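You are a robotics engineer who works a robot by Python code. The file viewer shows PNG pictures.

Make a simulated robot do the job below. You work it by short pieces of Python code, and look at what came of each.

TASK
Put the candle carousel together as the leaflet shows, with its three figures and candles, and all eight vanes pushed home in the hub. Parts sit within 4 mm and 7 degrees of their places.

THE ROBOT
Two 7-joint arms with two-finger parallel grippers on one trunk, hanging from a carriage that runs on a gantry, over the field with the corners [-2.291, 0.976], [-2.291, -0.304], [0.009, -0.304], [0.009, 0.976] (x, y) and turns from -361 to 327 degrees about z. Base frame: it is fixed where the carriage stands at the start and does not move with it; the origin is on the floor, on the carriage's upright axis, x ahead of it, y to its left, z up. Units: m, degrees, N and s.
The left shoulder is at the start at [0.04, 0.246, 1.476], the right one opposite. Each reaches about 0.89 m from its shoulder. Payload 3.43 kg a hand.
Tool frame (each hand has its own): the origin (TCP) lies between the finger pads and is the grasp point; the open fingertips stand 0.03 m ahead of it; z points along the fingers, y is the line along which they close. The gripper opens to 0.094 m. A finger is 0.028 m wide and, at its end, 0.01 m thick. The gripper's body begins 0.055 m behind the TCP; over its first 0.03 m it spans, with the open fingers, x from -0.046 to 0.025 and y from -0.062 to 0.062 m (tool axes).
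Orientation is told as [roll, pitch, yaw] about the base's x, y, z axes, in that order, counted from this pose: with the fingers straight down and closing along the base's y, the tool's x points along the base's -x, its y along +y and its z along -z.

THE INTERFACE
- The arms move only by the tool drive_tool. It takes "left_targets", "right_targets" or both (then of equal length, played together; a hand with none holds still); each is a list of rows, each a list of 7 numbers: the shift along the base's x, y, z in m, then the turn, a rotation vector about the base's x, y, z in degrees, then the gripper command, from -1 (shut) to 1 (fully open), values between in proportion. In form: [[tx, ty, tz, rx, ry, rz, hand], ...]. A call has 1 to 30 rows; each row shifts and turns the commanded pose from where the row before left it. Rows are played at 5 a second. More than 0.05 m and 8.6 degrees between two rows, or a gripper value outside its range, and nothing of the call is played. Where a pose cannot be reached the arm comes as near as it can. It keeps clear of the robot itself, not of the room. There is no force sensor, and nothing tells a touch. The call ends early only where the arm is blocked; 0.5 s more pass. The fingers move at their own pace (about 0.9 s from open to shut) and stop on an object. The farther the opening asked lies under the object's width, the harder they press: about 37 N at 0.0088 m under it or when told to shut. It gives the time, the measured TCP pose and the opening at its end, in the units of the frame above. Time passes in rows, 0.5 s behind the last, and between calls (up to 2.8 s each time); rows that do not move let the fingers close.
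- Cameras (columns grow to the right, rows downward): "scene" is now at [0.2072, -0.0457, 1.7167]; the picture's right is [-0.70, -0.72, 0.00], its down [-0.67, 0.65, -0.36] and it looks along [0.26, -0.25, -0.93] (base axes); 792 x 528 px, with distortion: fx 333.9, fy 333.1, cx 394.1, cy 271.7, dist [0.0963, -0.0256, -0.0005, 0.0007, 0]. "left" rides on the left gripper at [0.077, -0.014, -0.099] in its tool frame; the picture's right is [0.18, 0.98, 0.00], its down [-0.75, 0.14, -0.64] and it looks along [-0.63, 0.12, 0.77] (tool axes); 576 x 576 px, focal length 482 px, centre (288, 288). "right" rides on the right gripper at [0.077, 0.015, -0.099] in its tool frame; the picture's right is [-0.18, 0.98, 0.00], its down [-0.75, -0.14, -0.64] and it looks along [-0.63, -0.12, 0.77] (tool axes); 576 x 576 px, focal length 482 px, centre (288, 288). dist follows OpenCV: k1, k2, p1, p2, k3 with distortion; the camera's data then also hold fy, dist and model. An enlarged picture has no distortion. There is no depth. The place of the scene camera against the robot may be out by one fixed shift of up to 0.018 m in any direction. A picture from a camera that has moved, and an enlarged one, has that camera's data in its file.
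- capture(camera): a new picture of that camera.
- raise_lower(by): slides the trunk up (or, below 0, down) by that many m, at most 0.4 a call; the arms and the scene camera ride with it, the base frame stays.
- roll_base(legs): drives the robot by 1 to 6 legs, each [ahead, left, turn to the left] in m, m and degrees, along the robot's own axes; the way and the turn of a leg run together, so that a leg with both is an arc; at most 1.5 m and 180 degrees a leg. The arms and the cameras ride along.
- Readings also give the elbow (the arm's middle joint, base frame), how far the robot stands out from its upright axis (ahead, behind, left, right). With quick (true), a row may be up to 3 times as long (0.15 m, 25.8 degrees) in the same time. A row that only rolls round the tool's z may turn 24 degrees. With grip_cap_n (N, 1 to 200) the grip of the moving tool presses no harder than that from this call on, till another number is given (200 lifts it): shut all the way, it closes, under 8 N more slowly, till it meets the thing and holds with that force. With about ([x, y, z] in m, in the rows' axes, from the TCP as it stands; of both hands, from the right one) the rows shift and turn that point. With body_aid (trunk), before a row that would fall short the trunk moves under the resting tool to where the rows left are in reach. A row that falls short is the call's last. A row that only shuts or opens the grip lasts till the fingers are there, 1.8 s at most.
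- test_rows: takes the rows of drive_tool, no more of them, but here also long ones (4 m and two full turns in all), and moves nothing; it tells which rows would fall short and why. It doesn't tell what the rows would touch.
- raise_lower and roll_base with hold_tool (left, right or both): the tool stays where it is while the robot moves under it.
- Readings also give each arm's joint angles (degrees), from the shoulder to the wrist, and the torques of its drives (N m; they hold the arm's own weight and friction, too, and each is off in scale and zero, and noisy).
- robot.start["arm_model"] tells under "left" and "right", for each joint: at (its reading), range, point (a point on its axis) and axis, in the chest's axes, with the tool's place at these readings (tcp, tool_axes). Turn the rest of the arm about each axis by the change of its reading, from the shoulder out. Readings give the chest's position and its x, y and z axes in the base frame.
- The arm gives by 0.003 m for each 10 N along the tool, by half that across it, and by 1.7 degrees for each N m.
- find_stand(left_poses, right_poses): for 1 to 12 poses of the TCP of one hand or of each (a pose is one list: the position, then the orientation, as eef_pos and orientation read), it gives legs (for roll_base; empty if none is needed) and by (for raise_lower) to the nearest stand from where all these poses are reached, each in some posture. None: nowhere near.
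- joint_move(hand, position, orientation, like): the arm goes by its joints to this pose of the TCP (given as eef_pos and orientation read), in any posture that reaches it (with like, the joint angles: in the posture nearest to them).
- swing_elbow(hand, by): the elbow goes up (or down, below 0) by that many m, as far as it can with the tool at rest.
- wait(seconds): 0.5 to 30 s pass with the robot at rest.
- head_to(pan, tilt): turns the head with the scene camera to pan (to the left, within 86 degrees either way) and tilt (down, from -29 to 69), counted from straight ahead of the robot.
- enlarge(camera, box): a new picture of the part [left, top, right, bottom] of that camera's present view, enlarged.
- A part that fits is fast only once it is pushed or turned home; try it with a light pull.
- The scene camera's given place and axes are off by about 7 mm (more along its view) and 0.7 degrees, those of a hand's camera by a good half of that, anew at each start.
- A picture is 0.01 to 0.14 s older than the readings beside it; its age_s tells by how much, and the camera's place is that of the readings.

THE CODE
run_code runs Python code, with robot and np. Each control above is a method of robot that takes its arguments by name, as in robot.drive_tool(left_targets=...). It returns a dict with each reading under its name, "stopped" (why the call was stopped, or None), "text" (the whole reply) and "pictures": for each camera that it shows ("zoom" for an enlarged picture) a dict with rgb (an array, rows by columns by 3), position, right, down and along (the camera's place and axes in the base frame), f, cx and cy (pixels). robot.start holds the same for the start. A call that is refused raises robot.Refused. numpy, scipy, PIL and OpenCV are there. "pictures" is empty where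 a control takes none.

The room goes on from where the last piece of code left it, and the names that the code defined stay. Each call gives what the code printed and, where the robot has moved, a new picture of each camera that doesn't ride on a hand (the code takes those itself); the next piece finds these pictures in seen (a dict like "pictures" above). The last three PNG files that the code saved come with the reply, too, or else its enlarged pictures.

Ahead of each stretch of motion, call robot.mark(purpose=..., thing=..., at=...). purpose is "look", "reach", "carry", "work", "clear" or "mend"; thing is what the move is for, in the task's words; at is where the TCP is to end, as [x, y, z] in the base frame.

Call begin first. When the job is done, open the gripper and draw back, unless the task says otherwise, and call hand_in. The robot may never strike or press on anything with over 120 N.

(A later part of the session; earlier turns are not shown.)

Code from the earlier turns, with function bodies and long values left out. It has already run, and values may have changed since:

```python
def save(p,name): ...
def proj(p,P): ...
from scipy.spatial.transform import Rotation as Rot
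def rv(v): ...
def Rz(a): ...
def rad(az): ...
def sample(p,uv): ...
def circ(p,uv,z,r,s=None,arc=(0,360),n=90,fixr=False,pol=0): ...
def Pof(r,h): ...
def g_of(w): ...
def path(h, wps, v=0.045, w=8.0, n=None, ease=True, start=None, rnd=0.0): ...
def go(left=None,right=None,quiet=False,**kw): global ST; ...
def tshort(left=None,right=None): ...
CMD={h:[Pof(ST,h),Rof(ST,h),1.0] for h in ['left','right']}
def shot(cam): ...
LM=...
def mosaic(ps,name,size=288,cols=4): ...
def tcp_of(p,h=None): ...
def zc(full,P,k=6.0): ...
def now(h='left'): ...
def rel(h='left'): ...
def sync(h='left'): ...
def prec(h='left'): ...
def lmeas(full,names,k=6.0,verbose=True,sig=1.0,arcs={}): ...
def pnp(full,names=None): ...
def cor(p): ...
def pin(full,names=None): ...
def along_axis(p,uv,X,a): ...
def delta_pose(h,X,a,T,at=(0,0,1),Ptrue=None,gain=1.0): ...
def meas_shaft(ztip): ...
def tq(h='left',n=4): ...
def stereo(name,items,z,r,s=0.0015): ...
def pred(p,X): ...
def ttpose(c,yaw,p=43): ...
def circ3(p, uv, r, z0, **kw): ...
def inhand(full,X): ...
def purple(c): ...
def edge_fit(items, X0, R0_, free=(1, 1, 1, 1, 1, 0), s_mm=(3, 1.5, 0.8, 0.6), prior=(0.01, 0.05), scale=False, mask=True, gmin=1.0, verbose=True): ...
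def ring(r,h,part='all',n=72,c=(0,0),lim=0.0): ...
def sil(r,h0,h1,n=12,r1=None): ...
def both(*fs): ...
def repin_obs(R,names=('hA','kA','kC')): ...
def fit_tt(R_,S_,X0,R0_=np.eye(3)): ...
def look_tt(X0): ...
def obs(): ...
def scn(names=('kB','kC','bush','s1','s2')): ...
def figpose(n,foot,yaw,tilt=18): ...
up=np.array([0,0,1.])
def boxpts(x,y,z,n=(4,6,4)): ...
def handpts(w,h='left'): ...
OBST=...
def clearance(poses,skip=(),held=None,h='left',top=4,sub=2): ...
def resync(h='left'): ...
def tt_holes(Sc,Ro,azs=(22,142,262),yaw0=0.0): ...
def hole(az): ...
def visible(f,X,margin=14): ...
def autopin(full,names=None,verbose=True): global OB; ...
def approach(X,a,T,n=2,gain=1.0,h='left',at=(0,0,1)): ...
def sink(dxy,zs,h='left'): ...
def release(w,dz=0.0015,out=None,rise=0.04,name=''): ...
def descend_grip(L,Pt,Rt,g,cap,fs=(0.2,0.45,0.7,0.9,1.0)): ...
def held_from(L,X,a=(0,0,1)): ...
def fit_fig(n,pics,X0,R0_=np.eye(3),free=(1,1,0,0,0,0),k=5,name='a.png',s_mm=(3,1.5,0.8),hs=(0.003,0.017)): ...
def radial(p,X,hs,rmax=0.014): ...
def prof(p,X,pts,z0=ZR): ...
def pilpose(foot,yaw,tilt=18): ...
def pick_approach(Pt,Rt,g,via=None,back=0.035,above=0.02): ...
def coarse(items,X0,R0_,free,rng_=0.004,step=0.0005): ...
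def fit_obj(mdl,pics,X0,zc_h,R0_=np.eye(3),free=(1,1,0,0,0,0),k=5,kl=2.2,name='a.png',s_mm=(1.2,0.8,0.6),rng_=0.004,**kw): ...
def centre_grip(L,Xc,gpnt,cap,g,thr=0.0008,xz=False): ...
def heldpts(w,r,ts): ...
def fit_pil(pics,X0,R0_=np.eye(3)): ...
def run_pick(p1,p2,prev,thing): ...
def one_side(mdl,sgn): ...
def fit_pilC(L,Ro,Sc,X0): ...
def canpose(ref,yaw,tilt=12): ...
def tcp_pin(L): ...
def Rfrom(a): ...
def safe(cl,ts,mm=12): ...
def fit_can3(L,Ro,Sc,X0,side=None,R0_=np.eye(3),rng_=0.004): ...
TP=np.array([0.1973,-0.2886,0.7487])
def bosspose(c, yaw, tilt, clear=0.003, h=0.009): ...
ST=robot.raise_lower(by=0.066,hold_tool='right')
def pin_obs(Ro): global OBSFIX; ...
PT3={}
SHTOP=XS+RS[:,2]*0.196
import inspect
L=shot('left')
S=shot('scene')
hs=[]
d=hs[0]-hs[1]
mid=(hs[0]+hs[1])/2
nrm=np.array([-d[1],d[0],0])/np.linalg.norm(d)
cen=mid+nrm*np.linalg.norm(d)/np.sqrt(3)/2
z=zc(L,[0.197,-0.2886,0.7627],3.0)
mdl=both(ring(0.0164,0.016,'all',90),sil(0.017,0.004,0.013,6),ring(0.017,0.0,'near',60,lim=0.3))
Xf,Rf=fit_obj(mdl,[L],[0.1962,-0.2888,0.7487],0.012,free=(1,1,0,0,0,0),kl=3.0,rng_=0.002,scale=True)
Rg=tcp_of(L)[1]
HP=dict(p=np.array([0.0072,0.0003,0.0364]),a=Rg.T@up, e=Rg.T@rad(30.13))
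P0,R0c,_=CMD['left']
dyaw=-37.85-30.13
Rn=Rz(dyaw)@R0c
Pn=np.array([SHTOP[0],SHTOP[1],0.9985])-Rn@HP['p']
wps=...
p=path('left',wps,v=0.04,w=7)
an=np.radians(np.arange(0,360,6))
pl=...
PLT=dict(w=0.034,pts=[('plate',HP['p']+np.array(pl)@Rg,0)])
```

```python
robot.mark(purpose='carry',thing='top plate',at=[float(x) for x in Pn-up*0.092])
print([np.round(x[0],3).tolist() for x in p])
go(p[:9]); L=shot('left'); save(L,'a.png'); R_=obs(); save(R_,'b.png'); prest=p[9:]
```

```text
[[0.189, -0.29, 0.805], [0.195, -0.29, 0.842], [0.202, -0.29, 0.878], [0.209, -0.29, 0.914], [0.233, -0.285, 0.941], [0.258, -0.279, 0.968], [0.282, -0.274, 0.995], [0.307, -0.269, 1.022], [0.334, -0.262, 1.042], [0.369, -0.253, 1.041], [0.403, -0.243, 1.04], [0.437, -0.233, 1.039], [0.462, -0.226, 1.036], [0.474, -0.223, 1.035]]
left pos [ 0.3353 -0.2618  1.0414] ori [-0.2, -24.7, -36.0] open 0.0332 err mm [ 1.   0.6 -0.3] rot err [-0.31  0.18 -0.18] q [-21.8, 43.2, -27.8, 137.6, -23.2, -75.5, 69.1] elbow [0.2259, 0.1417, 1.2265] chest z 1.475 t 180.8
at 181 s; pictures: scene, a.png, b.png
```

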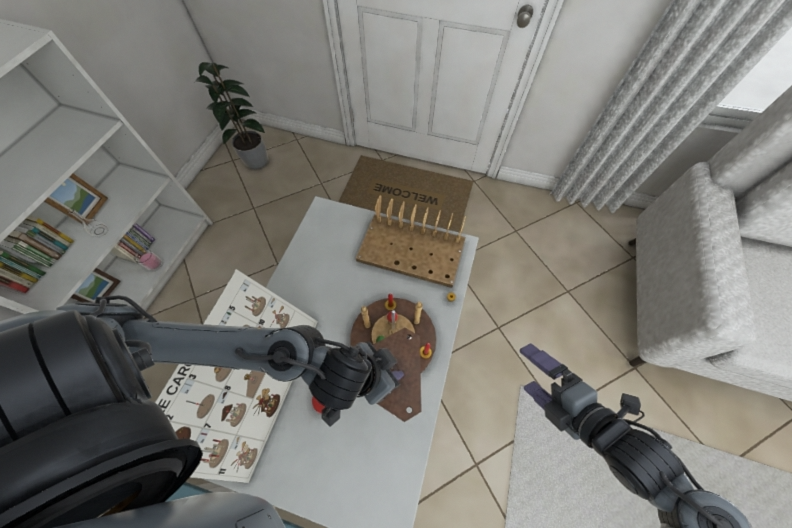

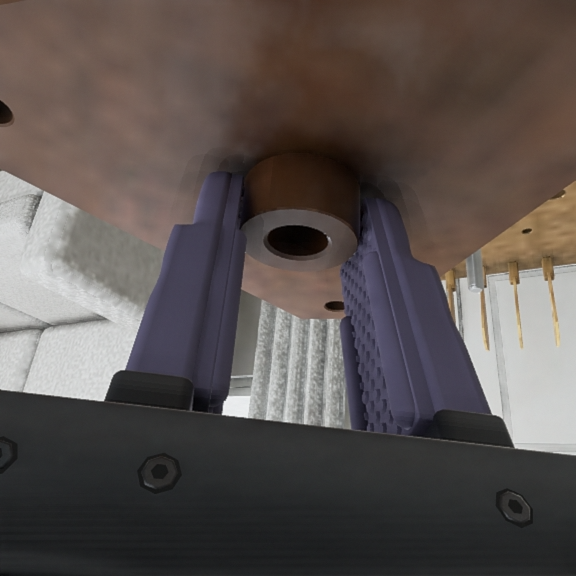

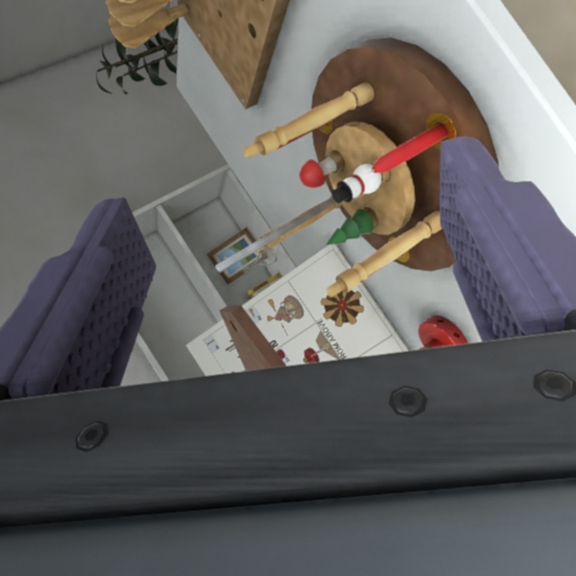

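```python
print(tshort(prest+[(prest[-1][0]-up*0.092,prest[-1][1],-1)]))
go(prest); L=shot('left'); R_=obs(); S=shot('scene'); autopin(S)
z1=zc(R_,[SHTOP[0],SHTOP[1],0.985],2.5); save(z1,'a.png'); z2=zc(S,[SHTOP[0],SHTOP[1],0.99],4); save(z2,'b.png'); save(L,'c.png')
```

```text
every row is in reach
left pos [ 0.4744 -0.2217  1.0349] ori [-0.2, -24.4, -60.2] open 0.0332 err mm [0.4 1.4 0.3] rot err [ 0.05  0.44 -0.3 ] q [-11.8, 35.2, 4.9, 118.9, -76.7, -46.3, 65.7] elbow [0.2489, 0.0934, 1.2] chest z 1.4765 t 182.5
scene pin ['kB', 'kC', 'bush', 's1', 's3', 's4'] [-0.08  0.47  0.1 ] [-0.026 -0.005 -0.016] res 0.36
at 182 s; pictures: scene, a.png, b.png, c.png
```

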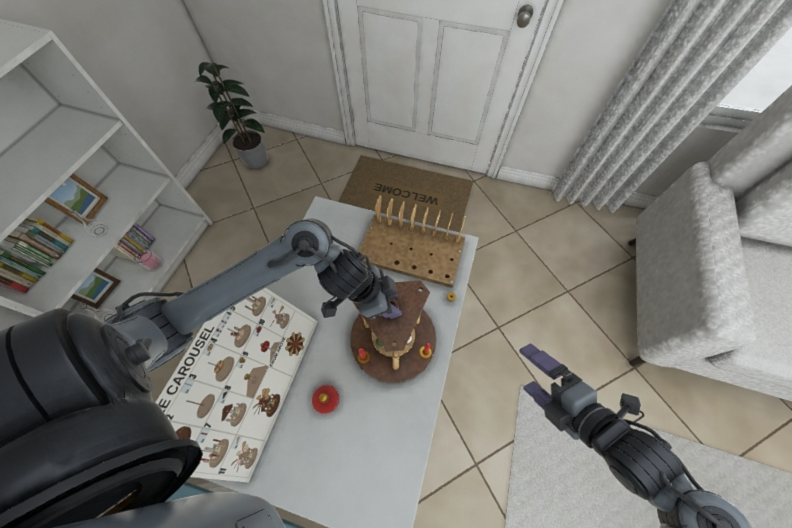

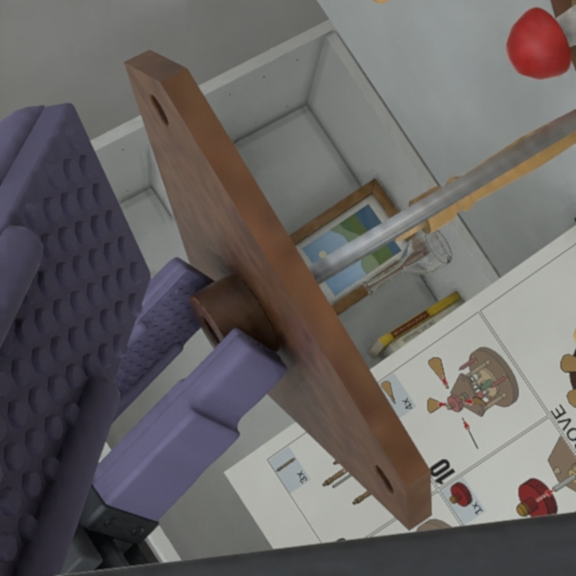

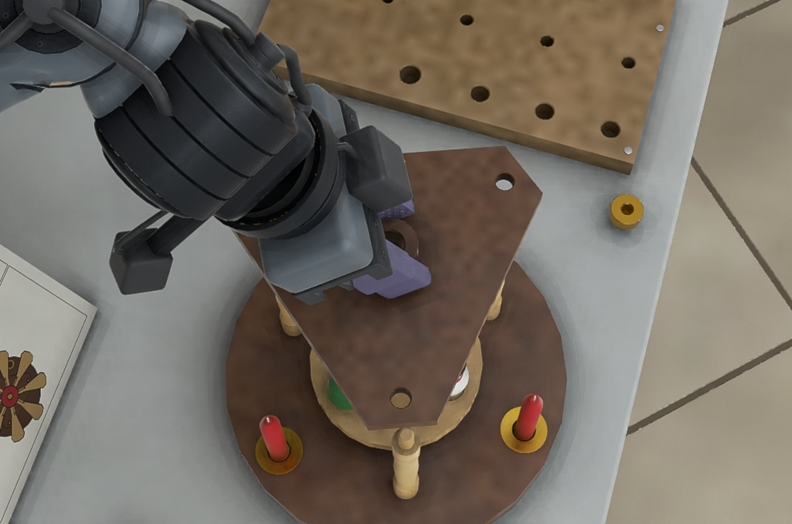

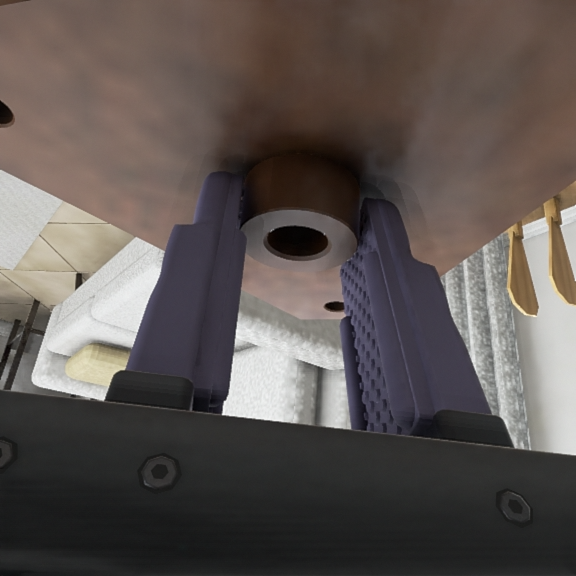

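```python
RH=0.0840
def plate_mdl(azs=(-37.85,202.15)):
    fs=[ring(0.0061,0,'all',36,c=tuple(RH*rad(a)[:2])) for a in azs]
    return both(*fs)
def plate_meas(S,R_,X0,name='a.png'):
    items=[]
    for az in (-37.85,202.15):
        m=ring(0.0061,0,'all',36,c=tuple(RH*rad(az)[:2]))
        for p_ in (S,R_): items.append((zc(p_,X0+RH*rad(az),6),m))
    X1=coarse(items,X0,np.eye(3),(1,1,1,0,0,0),0.003)
    X1,R1=edge_fit(items,X1,np.eye(3),free=(1,1,1,1,1,1),s_mm=(1.5,1.0,0.7,0.6),prior=(0.01,0.004))
    mosaic([i[0] for i in items],name,400,2); print('yaw',np.degrees(Rot.from_matrix(R1).as_rotvec()))
    return X1,R1
P_,R__=tcp_of(L); X0=(P_+Pof(ST,'left'))/2+R__@HP['p']; print(X0,R__@HP['a'],np.degrees(np.arctan2(*(R__@HP['e'])[1::-1])))
X1,R1=plate_meas(S,R_,X0)
```

```text
[ 0.4789 -0.2281  0.9988] [ 0.0057 -0.0006  1.    ] -38.013810089789466
fit [ 0.4785 -0.2263  0.996 ] axis [0.0163 0.0691 0.9975] scale 1.0000 n [36, 30, 36, 33] mad 0.122 sd [0.07 0.05 0.24 5.45 0.88 0.73]
yaw [-3.9629  0.9303 -0.1682]
at 182 s; pictures: a.png
```

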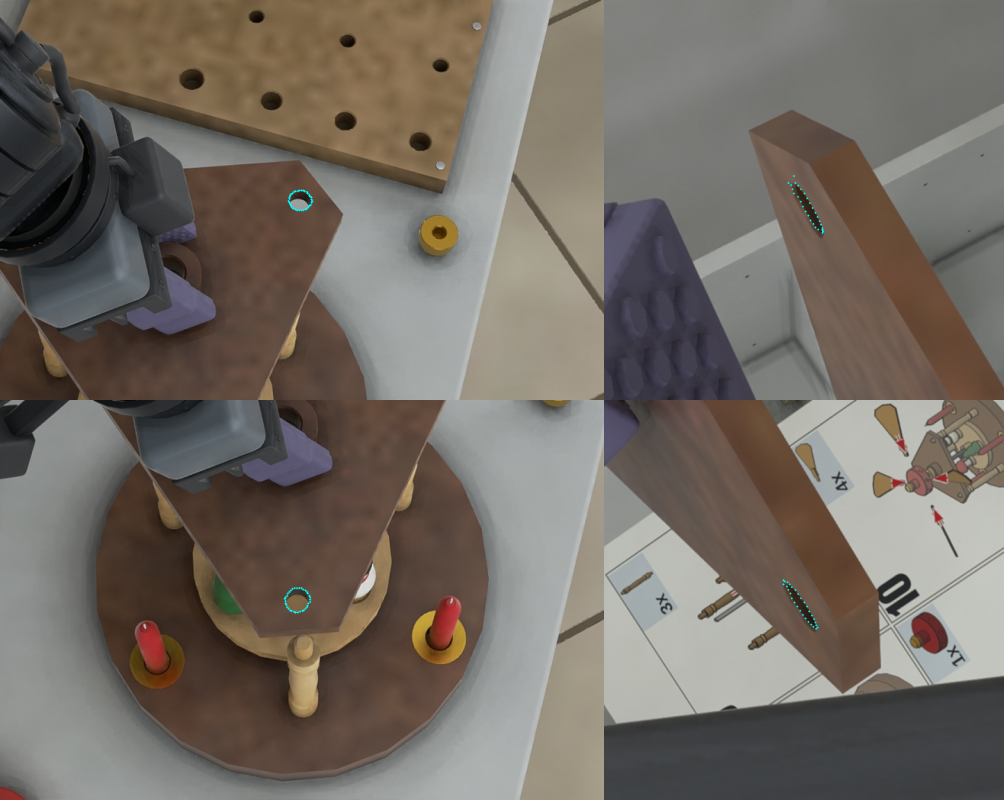

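```python
def plate_from(X1,R1):
    hA,hB=[X1+R1@(RH*rad(a)) for a in (-37.85,202.15)]; d=hA-hB; n_=np.array([-d[1],d[0],0]); n_/=np.linalg.norm(n_)
    return hA,hB,(hA+hB)/2+n_*RH/2,np.degrees(np.arctan2(d[1],d[0]))
hA,hB,Xc,yw=plate_from(X1,R1); dAB=PT3['A']-PT3['B']; ywT=np.degrees(np.arctan2(dAB[1],dAB[0])); PC=np.mean(list(PT3.values()),0)
print(hA,hB,Xc,yw,ywT,PC)
a_=R__@HP['a']; print(a_, (hA-hB)[2]/0.1455)
T1=np.array([0.4791,-0.2298,0.992]); T2=np.array([PC[0],PC[1],0.928])
ax=np.array([0.008,-0.001,1]); ax/=np.linalg.norm(ax)
Pn1,Rn=delta_pose('left',Xc,ax,T1); Rn=Rz(ywT-yw)@Rn
Pn2=Pn1+(T2-T1)
rows=[(Pn1+up*0.003,Rn,-1),(Pn1-up*0.002,Rn,-1),(Pn1-up*0.008,Rn,-1),(Pn1-up*0.016,Rn,-1)]+[(Pn1+(Pn2-Pn1)*f,Rn,-1) for f in (0.45,0.7,0.9,1.0)]
print(tshort(rows))
go(rows); tq(n=2)
L=shot('left'); R_=obs(); S=shot('scene'); autopin(S)
P_,R__=tcp_of(L); X0=(P_+Pof(ST,'left'))/2+R__@HP['p']; print(X0,R__@HP['a'],np.degrees(np.arctan2(*(R__@HP['e'])[1::-1])))
X1,R1=plate_meas(S,R_,X0); print(plate_from(X1,R1)); save(L,'c.png'); save(zc(R_,[0.478,-0.25,0.92],2.5),'b.png')
```

```text
[ 0.5447 -0.2779  0.9985] [ 0.4007 -0.2576  0.9994] [ 0.4786 -0.2262  0.999 ] -8.031538113815927 -7.8929713919937186 [ 0.4804 -0.2287  0.906 ]
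[ 0.0057 -0.0006  1.    ] -0.006529125289852817
every row is in reach
left pos [ 0.4745 -0.2233  0.9627] ori [0.4, -25.0, -60.3] open 0.0332 err mm [-1.   2.3 -0.9] rot err [-0.14  0.12 -0.29] q [-16.2, 34.7, -1.8, 109.7, -53.8, -44.7, 45.9] elbow [0.2282, 0.1014, 1.196] chest z 1.4746 t 184.5
[0.4744, -0.2217, 1.0349] [5.27, 9.75, 7.21, 7.48, 0.95, 0.22, -0.1]
[0.4745, -0.2233, 0.9627] [4.61, 9.39, 6.73, 8.37, 0.66, 0.4, -0.02]
scene pin ['kB', 'kC', 'bush', 's1', 's2', 's3', 's4'] [-0.07  0.63 -0.09] [-0.042  0.002  0.001] res 0.4
[ 0.4795 -0.2302  0.926 ] [-0.0048  0.0044  1.    ] -38.0037104134535
fit [ 0.4785 -0.2285  0.9238] axis [0.0087 0.0881 0.9961] scale 1.0000 n [36, 35, 36, 33] mad 0.147 sd [0.06 0.06 0.25 5.81 0.94 0.76]
yaw [-5.052   0.4955 -0.0356]
(array([ 0.5448, -0.2799,  0.9278]), array([ 0.4006, -0.2599,  0.9273]), array([ 0.4785, -0.2283,  0.9275]), np.float64(-7.8767432327365015))
at 184 s; pictures: scene, a.png, c.png, b.png
```

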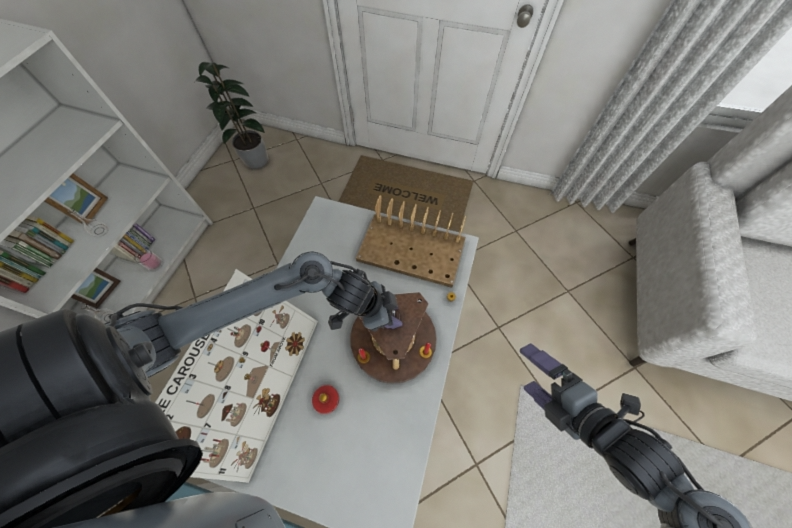

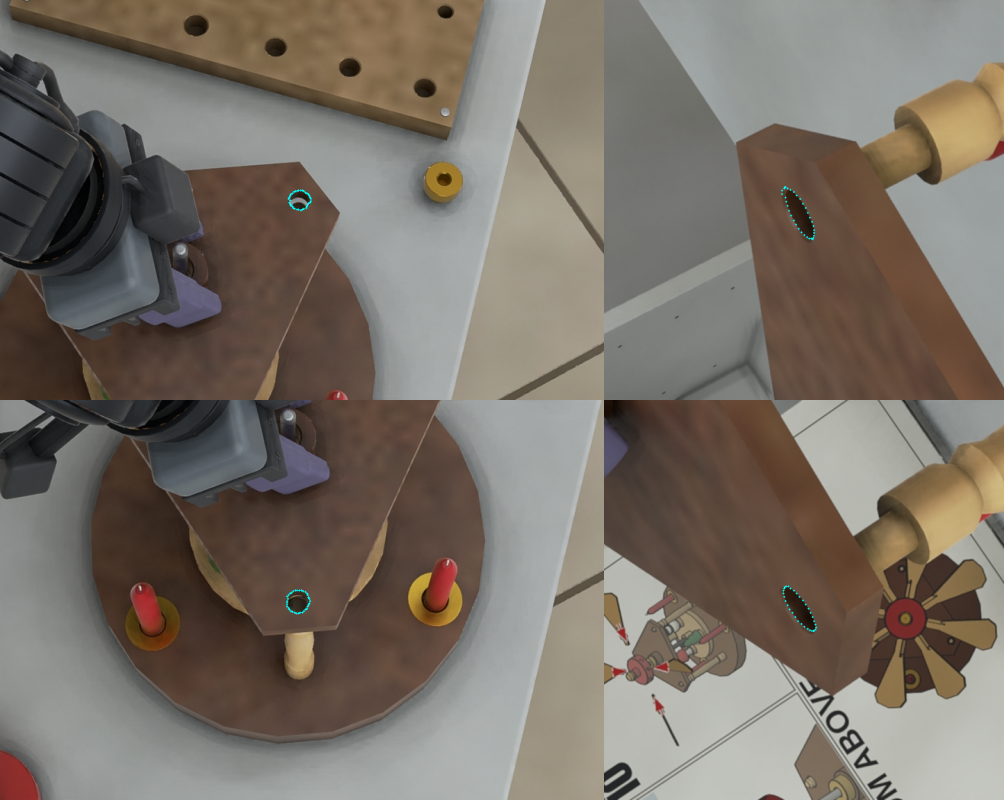

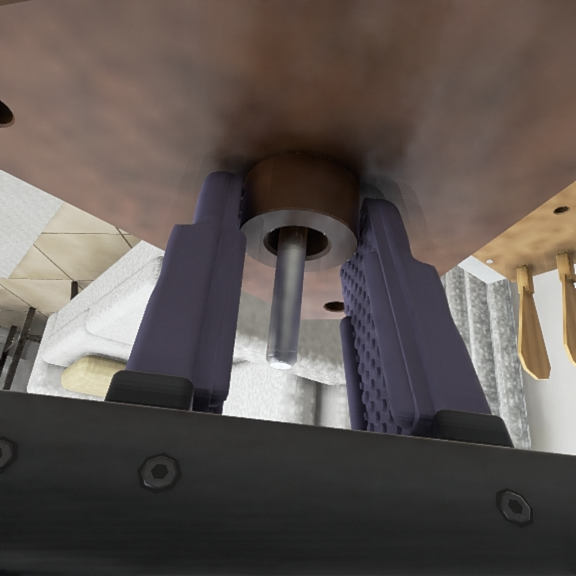

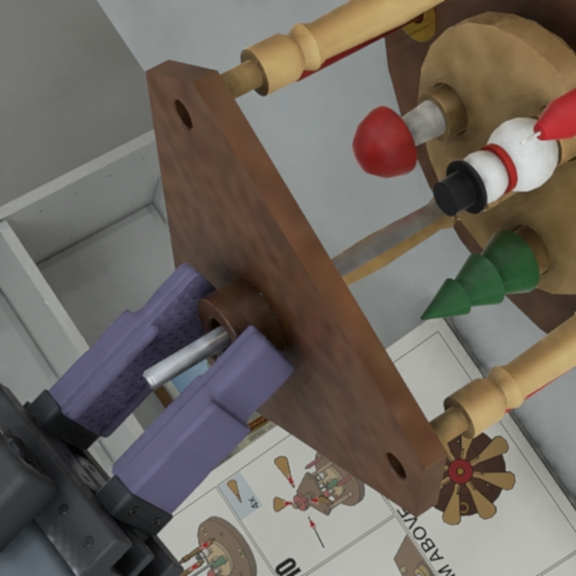

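```python
capm=both(sil(0.005,-0.009,-0.002,6),sil(0.0088,-0.022,-0.014,5))
items=[]
for k in 'AB':
    pp=[R_] if k=='A' else [R_,S]
    it=[(zc(p_,PT3[k]-up*0.012,6),capm) for p_ in pp]
    Xk,_=edge_fit(it,PT3[k],np.eye(3),free=(1,1,0,0,0,0) if k=='B' else (1,0,0,0,0,0),s_mm=(1.0,0.8,0.6)); print(k,Xk-PT3[k]); items+=it
mosaic([i[0] for i in items],'a.png',440,3)
```

```text
fit [ 0.5456 -0.2804  0.906 ] axis [0. 0. 1.] scale 1.0000 n [22] mad 0.075 sd [0.05]
A [-0.0009  0.      0.    ]
fit [ 0.4023 -0.2612  0.906 ] axis [0. 0. 1.] scale 1.0000 n [22, 9] mad 0.077 sd [0.04 0.07]
B [-0.0007 -0.0007  0.    ]
at 184 s; pictures: a.png
```

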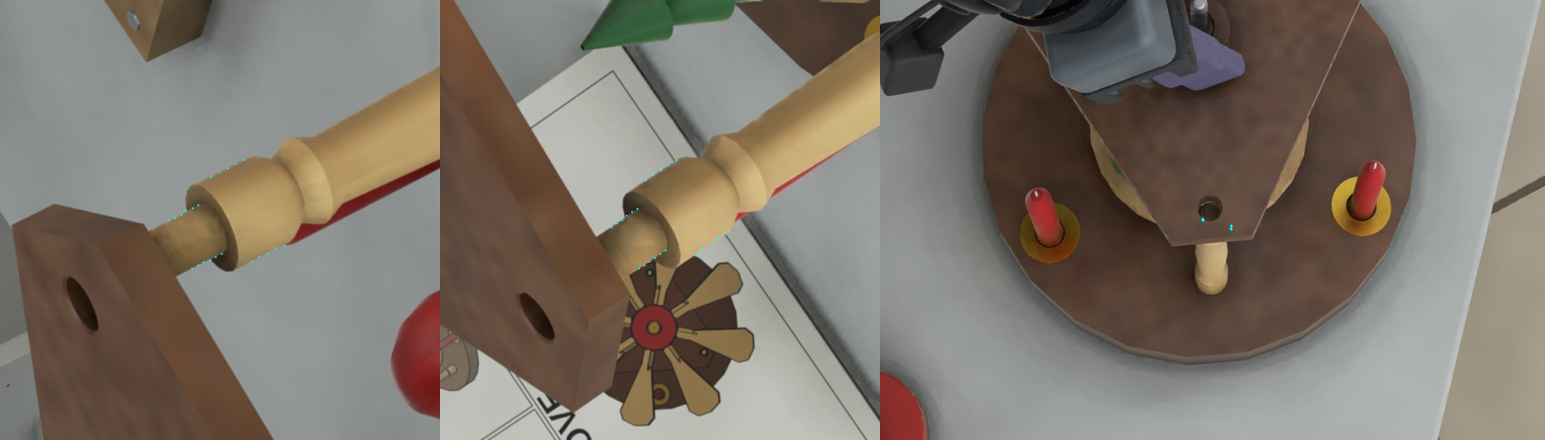

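```python
rows=sink((0.0014,-0.0005),(0.002,0.005,0.008,0.010))
go(rows); tq(n=2)
L=shot('left'); R_=obs(); S=shot('scene'); autopin(S)
P_,R__=tcp_of(L); X0=(P_+Pof(ST,'left'))/2+R__@HP['p']; print(X0,R__@HP['a'],np.degrees(np.arctan2(*(R__@HP['e'])[1::-1])))
X1,R1=plate_meas(S,R_,X0); print(plate_from(X1,R1)); save(L,'c.png')
```

```text
left pos [ 0.4773 -0.2258  0.9526] ori [0.4, -24.9, -60.4] open 0.0332 err mm [ 0.4  0.3 -1. ] rot err [-0.05  0.17 -0.39] q [-15.7, 34.2, -3.0, 107.8, -51.7, -44.5, 43.6] elbow [0.2261, 0.097, 1.1973] chest z 1.4745 t 185.6
[0.4745, -0.2233, 0.9627] [4.61, 9.39, 6.73, 8.37, 0.66, 0.4, -0.02]
[0.4773, -0.2258, 0.9526] [4.22, 9.06, 6.63, 8.21, 0.7, 0.46, -0.1]
scene pin ['kB', 'kC', 'bush', 's1', 's2', 's3', 's4'] [-0.05  0.38 -0.06] [-0.021  0.002 -0.011] res 0.41
[ 0.4822 -0.2324  0.9167] [-0.0068  0.002   1.    ] -37.92393424262457
fit [ 0.4799 -0.2286  0.916 ] axis [0.0085 0.0291 0.9995] scale 1.0000 n [26, 20, 36, 34] mad 0.195 sd [0.08 0.07 0.31 7.2  1.14 0.99]
yaw [-1.6663  0.4831 -0.1998]
(array([ 0.5461, -0.2803,  0.9169]), array([ 0.402 , -0.26  ,  0.9176]), array([ 0.4799, -0.2286,  0.9173]), np.float64(-8.053494322689206))
at 186 s; pictures: scene, a.png, c.png
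```

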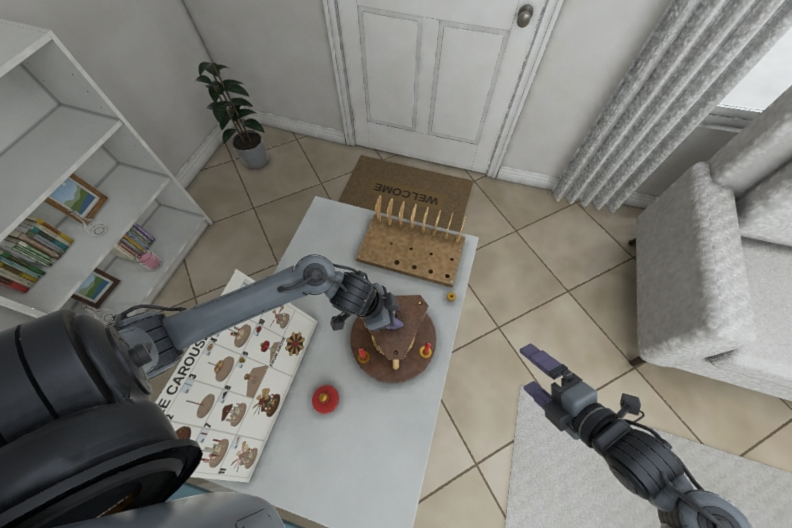

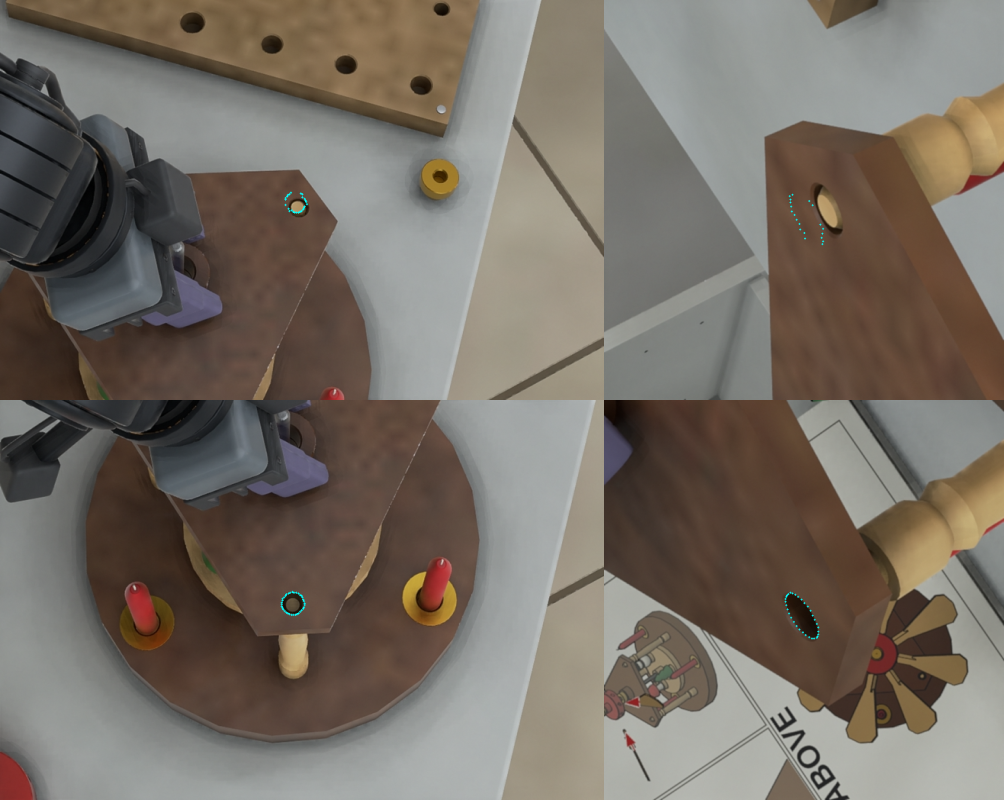

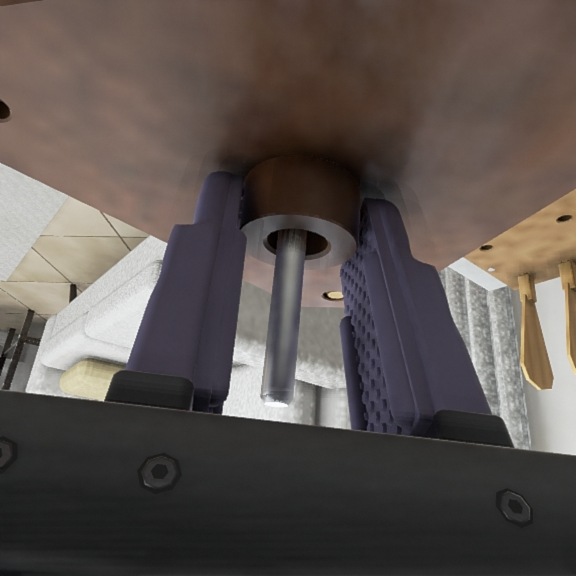

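```python
zs=[zc(S,PT3['C']-up*0.04,6),zc(R_,PT3['C']-up*0.06,4),zc(R_,PT3['A'],6),zc(L,PT3['A']+up*0.005,6),zc(L,PT3['B']+up*0.01,6),zc(S,PT3['A'],6)]
for z in zs:
    z['_ov']=[proj(z,np.array([PT3['C']+[0,0,h] for h in np.arange(-0.14,0.006,0.005)]))]
mosaic(zs,'a.png',440,3)
bm=both(ring(0.0171,0.0167,'all',90),sil(0.0177,0.004,0.013,6),ring(0.0177,0.0,'near',60,lim=0.3),ring(0.0061,0,'all',36,c=tuple(RH*rad(-37.85)[:2])),ring(0.0061,0,'all',36,c=tuple(RH*rad(202.15)[:2])))
print({k:v for k,v in OBST.items() if k[0]=='p'})
```

```text
{'pB': (np.float64(0.40250368496197386), np.float64(-0.26039961852330257), 0.0095, 0.912), 'pA': (np.float64(0.5462613611929634), np.float64(-0.28011671489485546), 0.0095, 0.912), 'pC': (np.float64(0.4916055005620371), np.float64(-0.14574330495888949), 0.0095, 0.912)}
at 186 s; pictures: a.png
```

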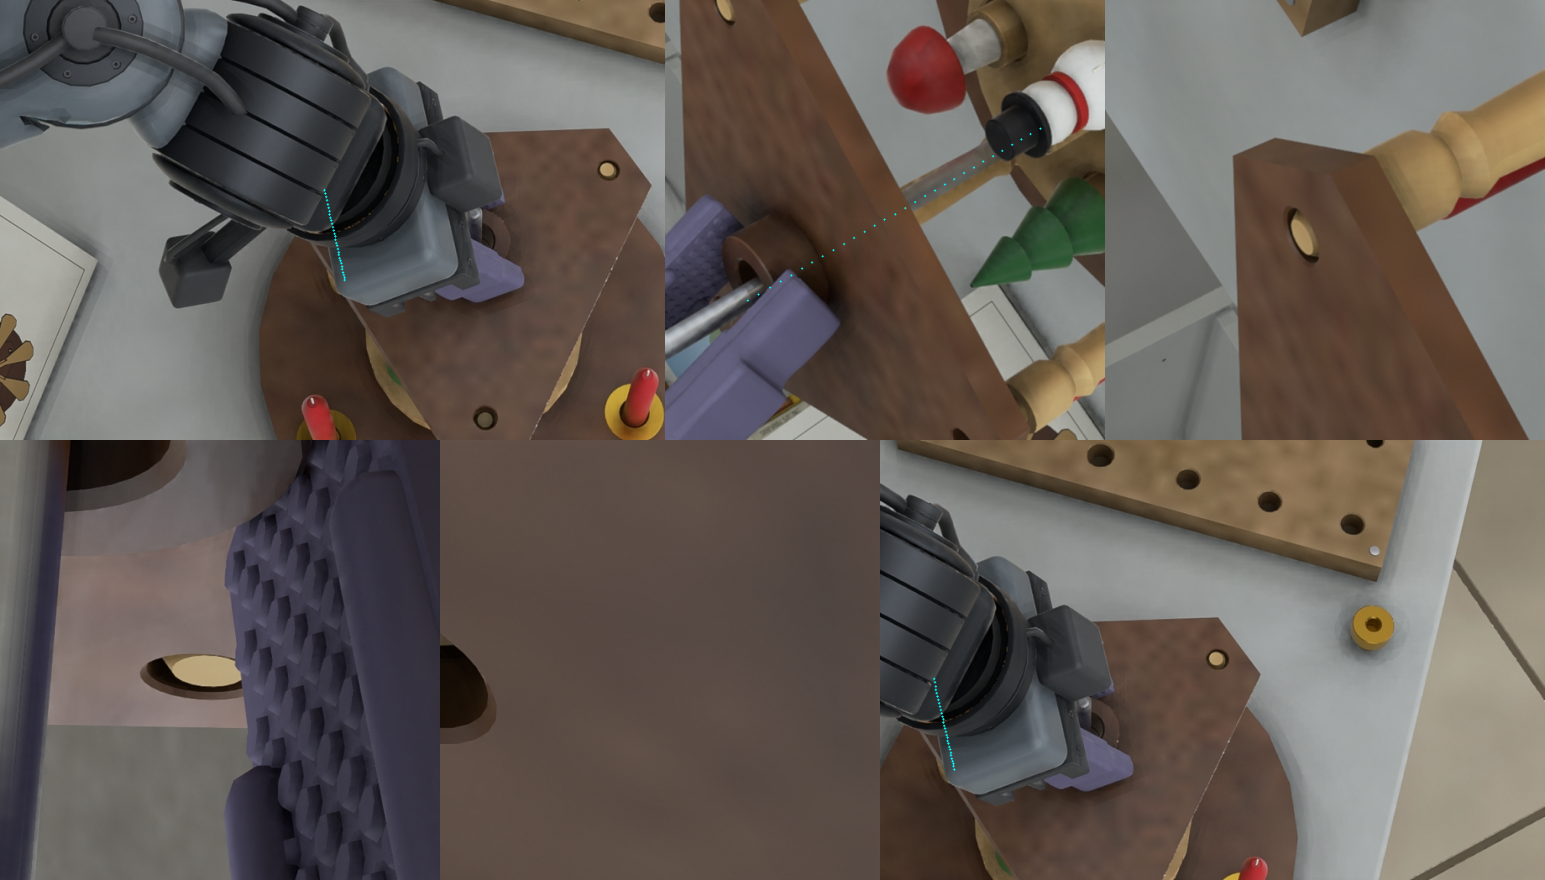

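```python
Rt0=rv(4.4*rad(30)); X0=np.array([0.4795,-0.228,0.9168])
items=[]
for az in (-37.85,202.15):
    m=ring(0.0061,0,'all',36,c=tuple(RH*rad(az)[:2]))
    for p_ in (S,R_): items.append((zc(p_,X0+Rt0@(RH*rad(az)),6),m))
bm=both(ring(0.0171,0.0167,'all',90),sil(0.0177,0.004,0.013,6),ring(0.0177,0.0,'near',60,lim=0.3))
items.append((zc(R_,X0+up*0.01,6),bm))
X1=coarse(items[:4],X0,Rt0,(1,1,1,0,0,0),0.002)
X1,R1=edge_fit(items,X1,Rt0,free=(1,1,1,1,1,1),s_mm=(1.2,0.8,0.6,0.5),prior=(0.01,0.02))
print(np.degrees(Rot.from_matrix(R1).as_rotvec()))
for k,az in zip('ABC',(-37.85,202.15,82.15)): print(k,X1+R1@(RH*rad(az)),X1+R1@(RH*rad(az)-up*0.0107),PT3[k])
mosaic([i[0] for i in items],'a.png',400,3)
z=zc(R_,PT3['C']-up*0.075,6); save(z,'b.png')
```

```text
fit [ 0.4797 -0.2284  0.9184] axis [ 0.0316 -0.0833  0.996 ] scale 1.0000 n [27, 34, 36, 33, 55] mad 0.130 sd [0.05 0.07 0.06 1.62 0.68 0.84]
[4.7769 1.8129 0.0021]
A [ 0.5459 -0.2797  0.912 ] [ 0.5456 -0.2788  0.9014] [ 0.5465 -0.2804  0.906 ]
B [ 0.4019 -0.2601  0.9182] [ 0.4016 -0.2592  0.9076] [ 0.4031 -0.2605  0.906 ]
C [ 0.4913 -0.1455  0.925 ] [ 0.4909 -0.1446  0.9143] [ 0.4917 -0.1451  0.906 ]
at 186 s; pictures: a.png, b.png
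```

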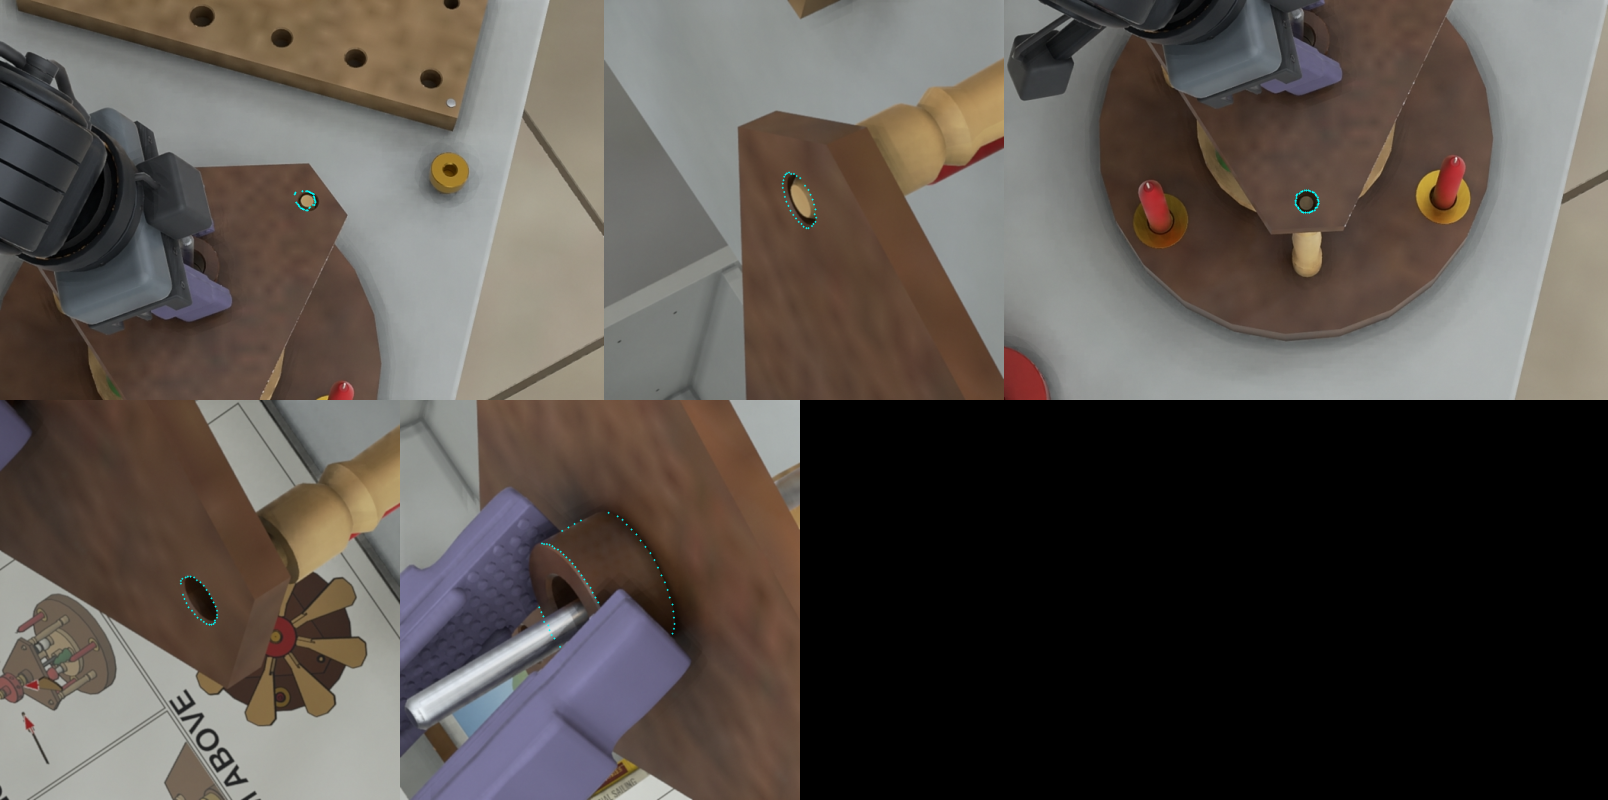

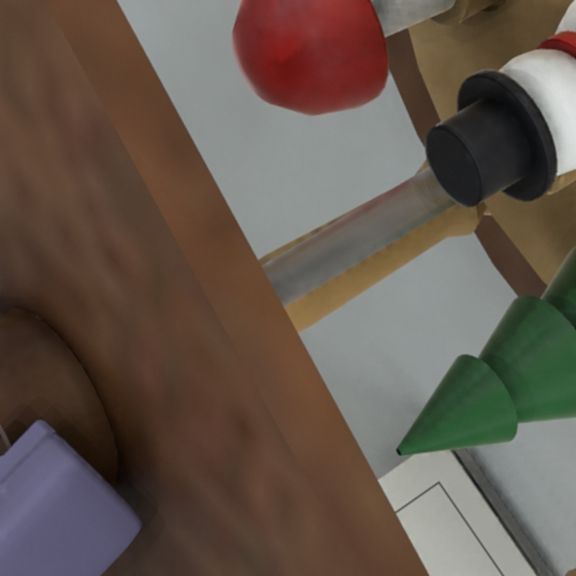

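```python
print([k for k in LM], {k:np.round(v,4) for k,v in LM.items() if k[0] in 'hp'})
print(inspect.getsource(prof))
names=[k for k in globals() if k.startswith('P') and len(k)<=4]; print(names)
for k in ('PH','PH3','PIL','PB'):
    if k in globals(): print(k,globals()[k])
z=zc(R_,PT3['C']-up*0.075,6)
# edge profile across pillar C at several heights
v=PT3['C']-z['position']; w=np.array([-v[1],v[0],0]); w/=np.linalg.norm(w)
import matplotlib; matplotlib.use('Agg'); import matplotlib.pyplot as plt
fig,ax_=plt.subplots(figsize=(9,5))
for hz in (0.80,0.81,0.82,0.83,0.84):
    t=np.linspace(-0.014,0.014,281); Pp=np.array([PT3['C'][0],PT3['C'][1],hz])+t[:,None]*w
    I=sample(z,proj(z,Pp)[None])[0]; ax_.plot(t*1000,I[:,0]-I[:,2],label=str(hz))
ax_.legend(); ax_.grid(); ax_.set_xticks(range(-14,15,1)); fig.savefig('a.png',dpi=90); print(w)
```

```text
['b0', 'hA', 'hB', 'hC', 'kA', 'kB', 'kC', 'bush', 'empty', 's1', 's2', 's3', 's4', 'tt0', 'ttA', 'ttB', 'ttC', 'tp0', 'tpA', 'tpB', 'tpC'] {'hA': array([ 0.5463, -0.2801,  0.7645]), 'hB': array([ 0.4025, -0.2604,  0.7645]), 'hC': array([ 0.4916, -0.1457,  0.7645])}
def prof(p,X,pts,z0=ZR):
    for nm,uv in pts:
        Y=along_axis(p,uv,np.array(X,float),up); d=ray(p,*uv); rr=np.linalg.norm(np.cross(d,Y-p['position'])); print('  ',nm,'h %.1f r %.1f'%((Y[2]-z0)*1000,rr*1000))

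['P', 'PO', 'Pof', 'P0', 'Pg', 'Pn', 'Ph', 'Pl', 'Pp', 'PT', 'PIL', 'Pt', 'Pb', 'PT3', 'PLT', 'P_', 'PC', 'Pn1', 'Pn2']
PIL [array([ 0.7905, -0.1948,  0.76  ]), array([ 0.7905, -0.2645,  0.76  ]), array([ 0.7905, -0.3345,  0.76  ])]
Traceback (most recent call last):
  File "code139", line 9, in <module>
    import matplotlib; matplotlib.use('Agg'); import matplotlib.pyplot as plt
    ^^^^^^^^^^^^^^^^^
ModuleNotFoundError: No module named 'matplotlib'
at 186 s; pictures: 1212_zoom.png
```

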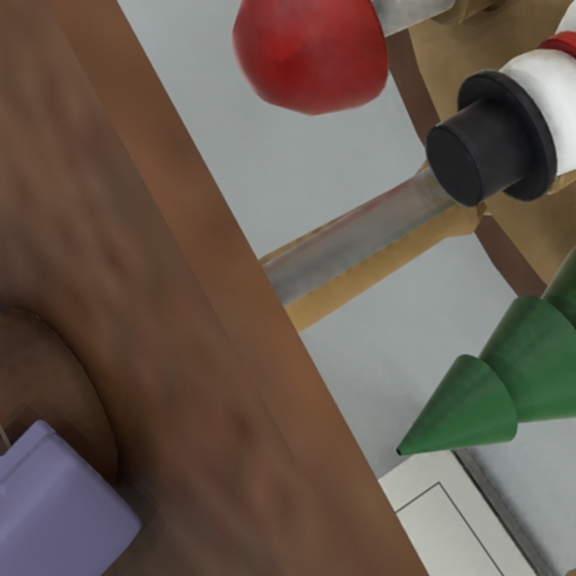

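```python
def edges_across(full,C,hzs,rng_=0.013,k=6):
    out=[]
    for hz in hzs:
        c=np.array([C[0],C[1],hz]); z=zc(full,c,k); v=c-z['position']; w=np.array([-v[1],v[0],0]); w/=np.linalg.norm(w)
        t=np.linspace(-rng_,rng_,261); I=np.mean([sample(z,proj(z,c+up*d+t[:,None]*w)[None])[0] for d in (-0.001,0,0.001)],0)
        g=np.linalg.norm(np.gradient(I,axis=0),axis=1); pk=[i for i in range(2,259) if g[i]==g[max(0,i-5):i+6].max() and g[i]>2]
        print('  z',hz,[(round(t[i]*1000,1),round(g[i])) for i in pk])
    print('  w',w)
for k,hz in (('C',(0.795,0.805,0.815,0.825)),('A',(0.78,0.80,0.83,0.86,0.886)),('B',(0.83,0.86,0.886))):
    print(k); edges_across(R_,LM['h'+k],hz)
```

```text
C
  z 0.795 [(np.float64(-6.6), 14), (np.float64(1.3), 2), (np.float64(2.8), 4), (np.float64(6.1), 2), (np.float64(7.6), 11)]
  z 0.805 [(np.float64(-6.7), 16), (np.float64(-5.0), 3), (np.float64(2.9), 4), (np.float64(7.9), 11)]
  z 0.815 [(np.float64(-7.1), 15), (np.float64(-6.0), 3), (np.float64(-4.9), 2), (np.float64(3.0), 6), (np.float64(8.3), 10)]
  z 0.825 [(np.float64(-7.5), 11), (np.float64(-6.1), 4), (np.float64(3.0), 6), (np.float64(8.6), 9)]
  w [-0.9853  0.171   0.    ]
A
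  z 0.78 [(np.float64(-8.5), 22), (np.float64(-6.3), 2), (np.float64(-3.9), 3), (np.float64(4.7), 2), (np.float64(7.9), 4), (np.float64(9.5), 14)]
  z 0.8 [(np.float64(-6.7), 22), (np.float64(6.6), 3), (np.float64(7.8), 22)]
  z 0.83 [(np.float64(-12.6), 4), (np.float64(-11.2), 4), (np.float64(-7.9), 23), (np.float64(9.0), 28), (np.float64(10.1), 10), (np.float64(12.5), 2)]
  z 0.86 [(np.float64(-6.6), 12), (np.float64(-3.9), 2), (np.float64(4.8), 2), (np.float64(8.0), 30), (np.float64(10.1), 30)]
  z 0.886 [(np.float64(-8.2), 14), (np.float64(9.6), 14)]
  w [-0.936  0.352  0.   ]
B
  z 0.83 [(np.float64(-10.4), 5), (np.float64(-9.8), 5), (np.float64(-9.0), 4), (np.float64(-8.1), 9), (np.float64(-1.6), 2), (np.float64(-0.9), 2), (np.float64(8.8), 28)]
  z 0.86 [(np.float64(-6.8), 13), (np.float64(-2.1), 2), (np.float64(-1.2), 3), (np.float64(0.2), 2), (np.float64(7.7), 21)]
  z 0.886 [(np.float64(-8.5), 24), (np.float64(-1.8), 2), (np.float64(-0.9), 3), (np.float64(9.3), 6)]
  w [-1.      0.0025  0.    ]
at 186 s; pictures: 1222_zoom.png, 1223_zoom.png, 1224_zoom.png
```

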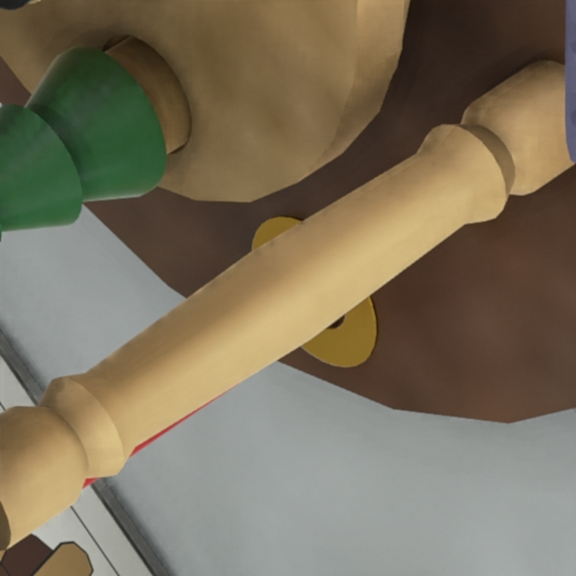

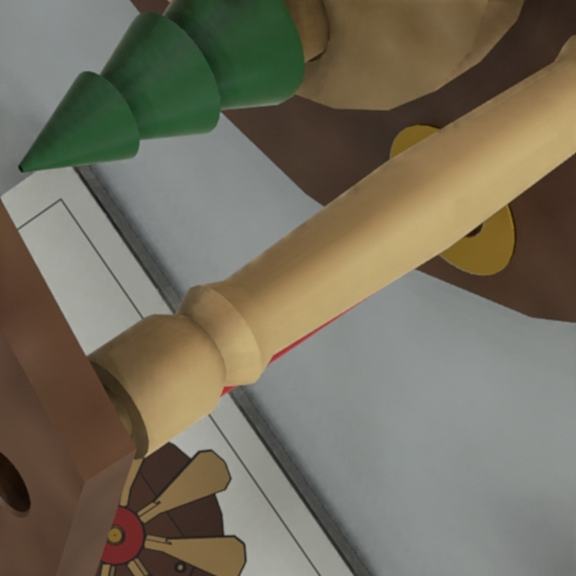

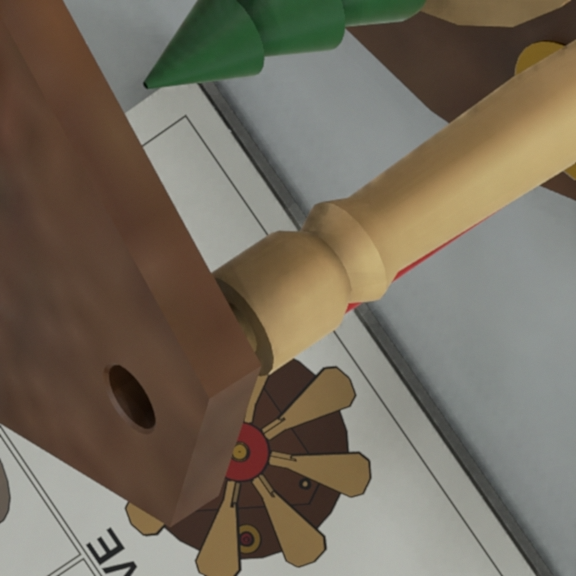

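```python
zs=[]
for k,zt in (('A',0.912),('B',0.9182)):
    z=zc(S,LM['h'+k]*[1,1,0]+up*0.912,12); zs.append(z)
    c=circ(z,proj(z,LM['h'+k]*[1,1,0]+up*0.911)[0],0.911,0.0042,s=0.0011,pol=-1); print(k,'peg',(c['X']-LM['h'+k])[:2]*1000,c['r'],c['mad'])
    c=circ(z,proj(z,LM['h'+k]*[1,1,0]+up*zt)[0],zt,0.0061,s=0.0011,pol=1); print(k,'hole',(c['X']-LM['h'+k])[:2]*1000,c['r'],c['mad'])
zs.append(zc(R_,[0.4913,-0.1455,0.922],10))
mosaic(zs,'a.png',400,2)
```

```text
A peg [-0.1991 -1.5338] 0.0036069617623536664 0.025563447148222677
A hole [-0.8115 -2.5493] 0.005732208240157175 0.09270001480434463
B peg [0.2871 0.9375] 0.003570690842479661 0.018595334780197426
B hole [-0.4775  0.2557] 0.005746137149351493 0.05563151760854369
at 186 s; pictures: a.png
```

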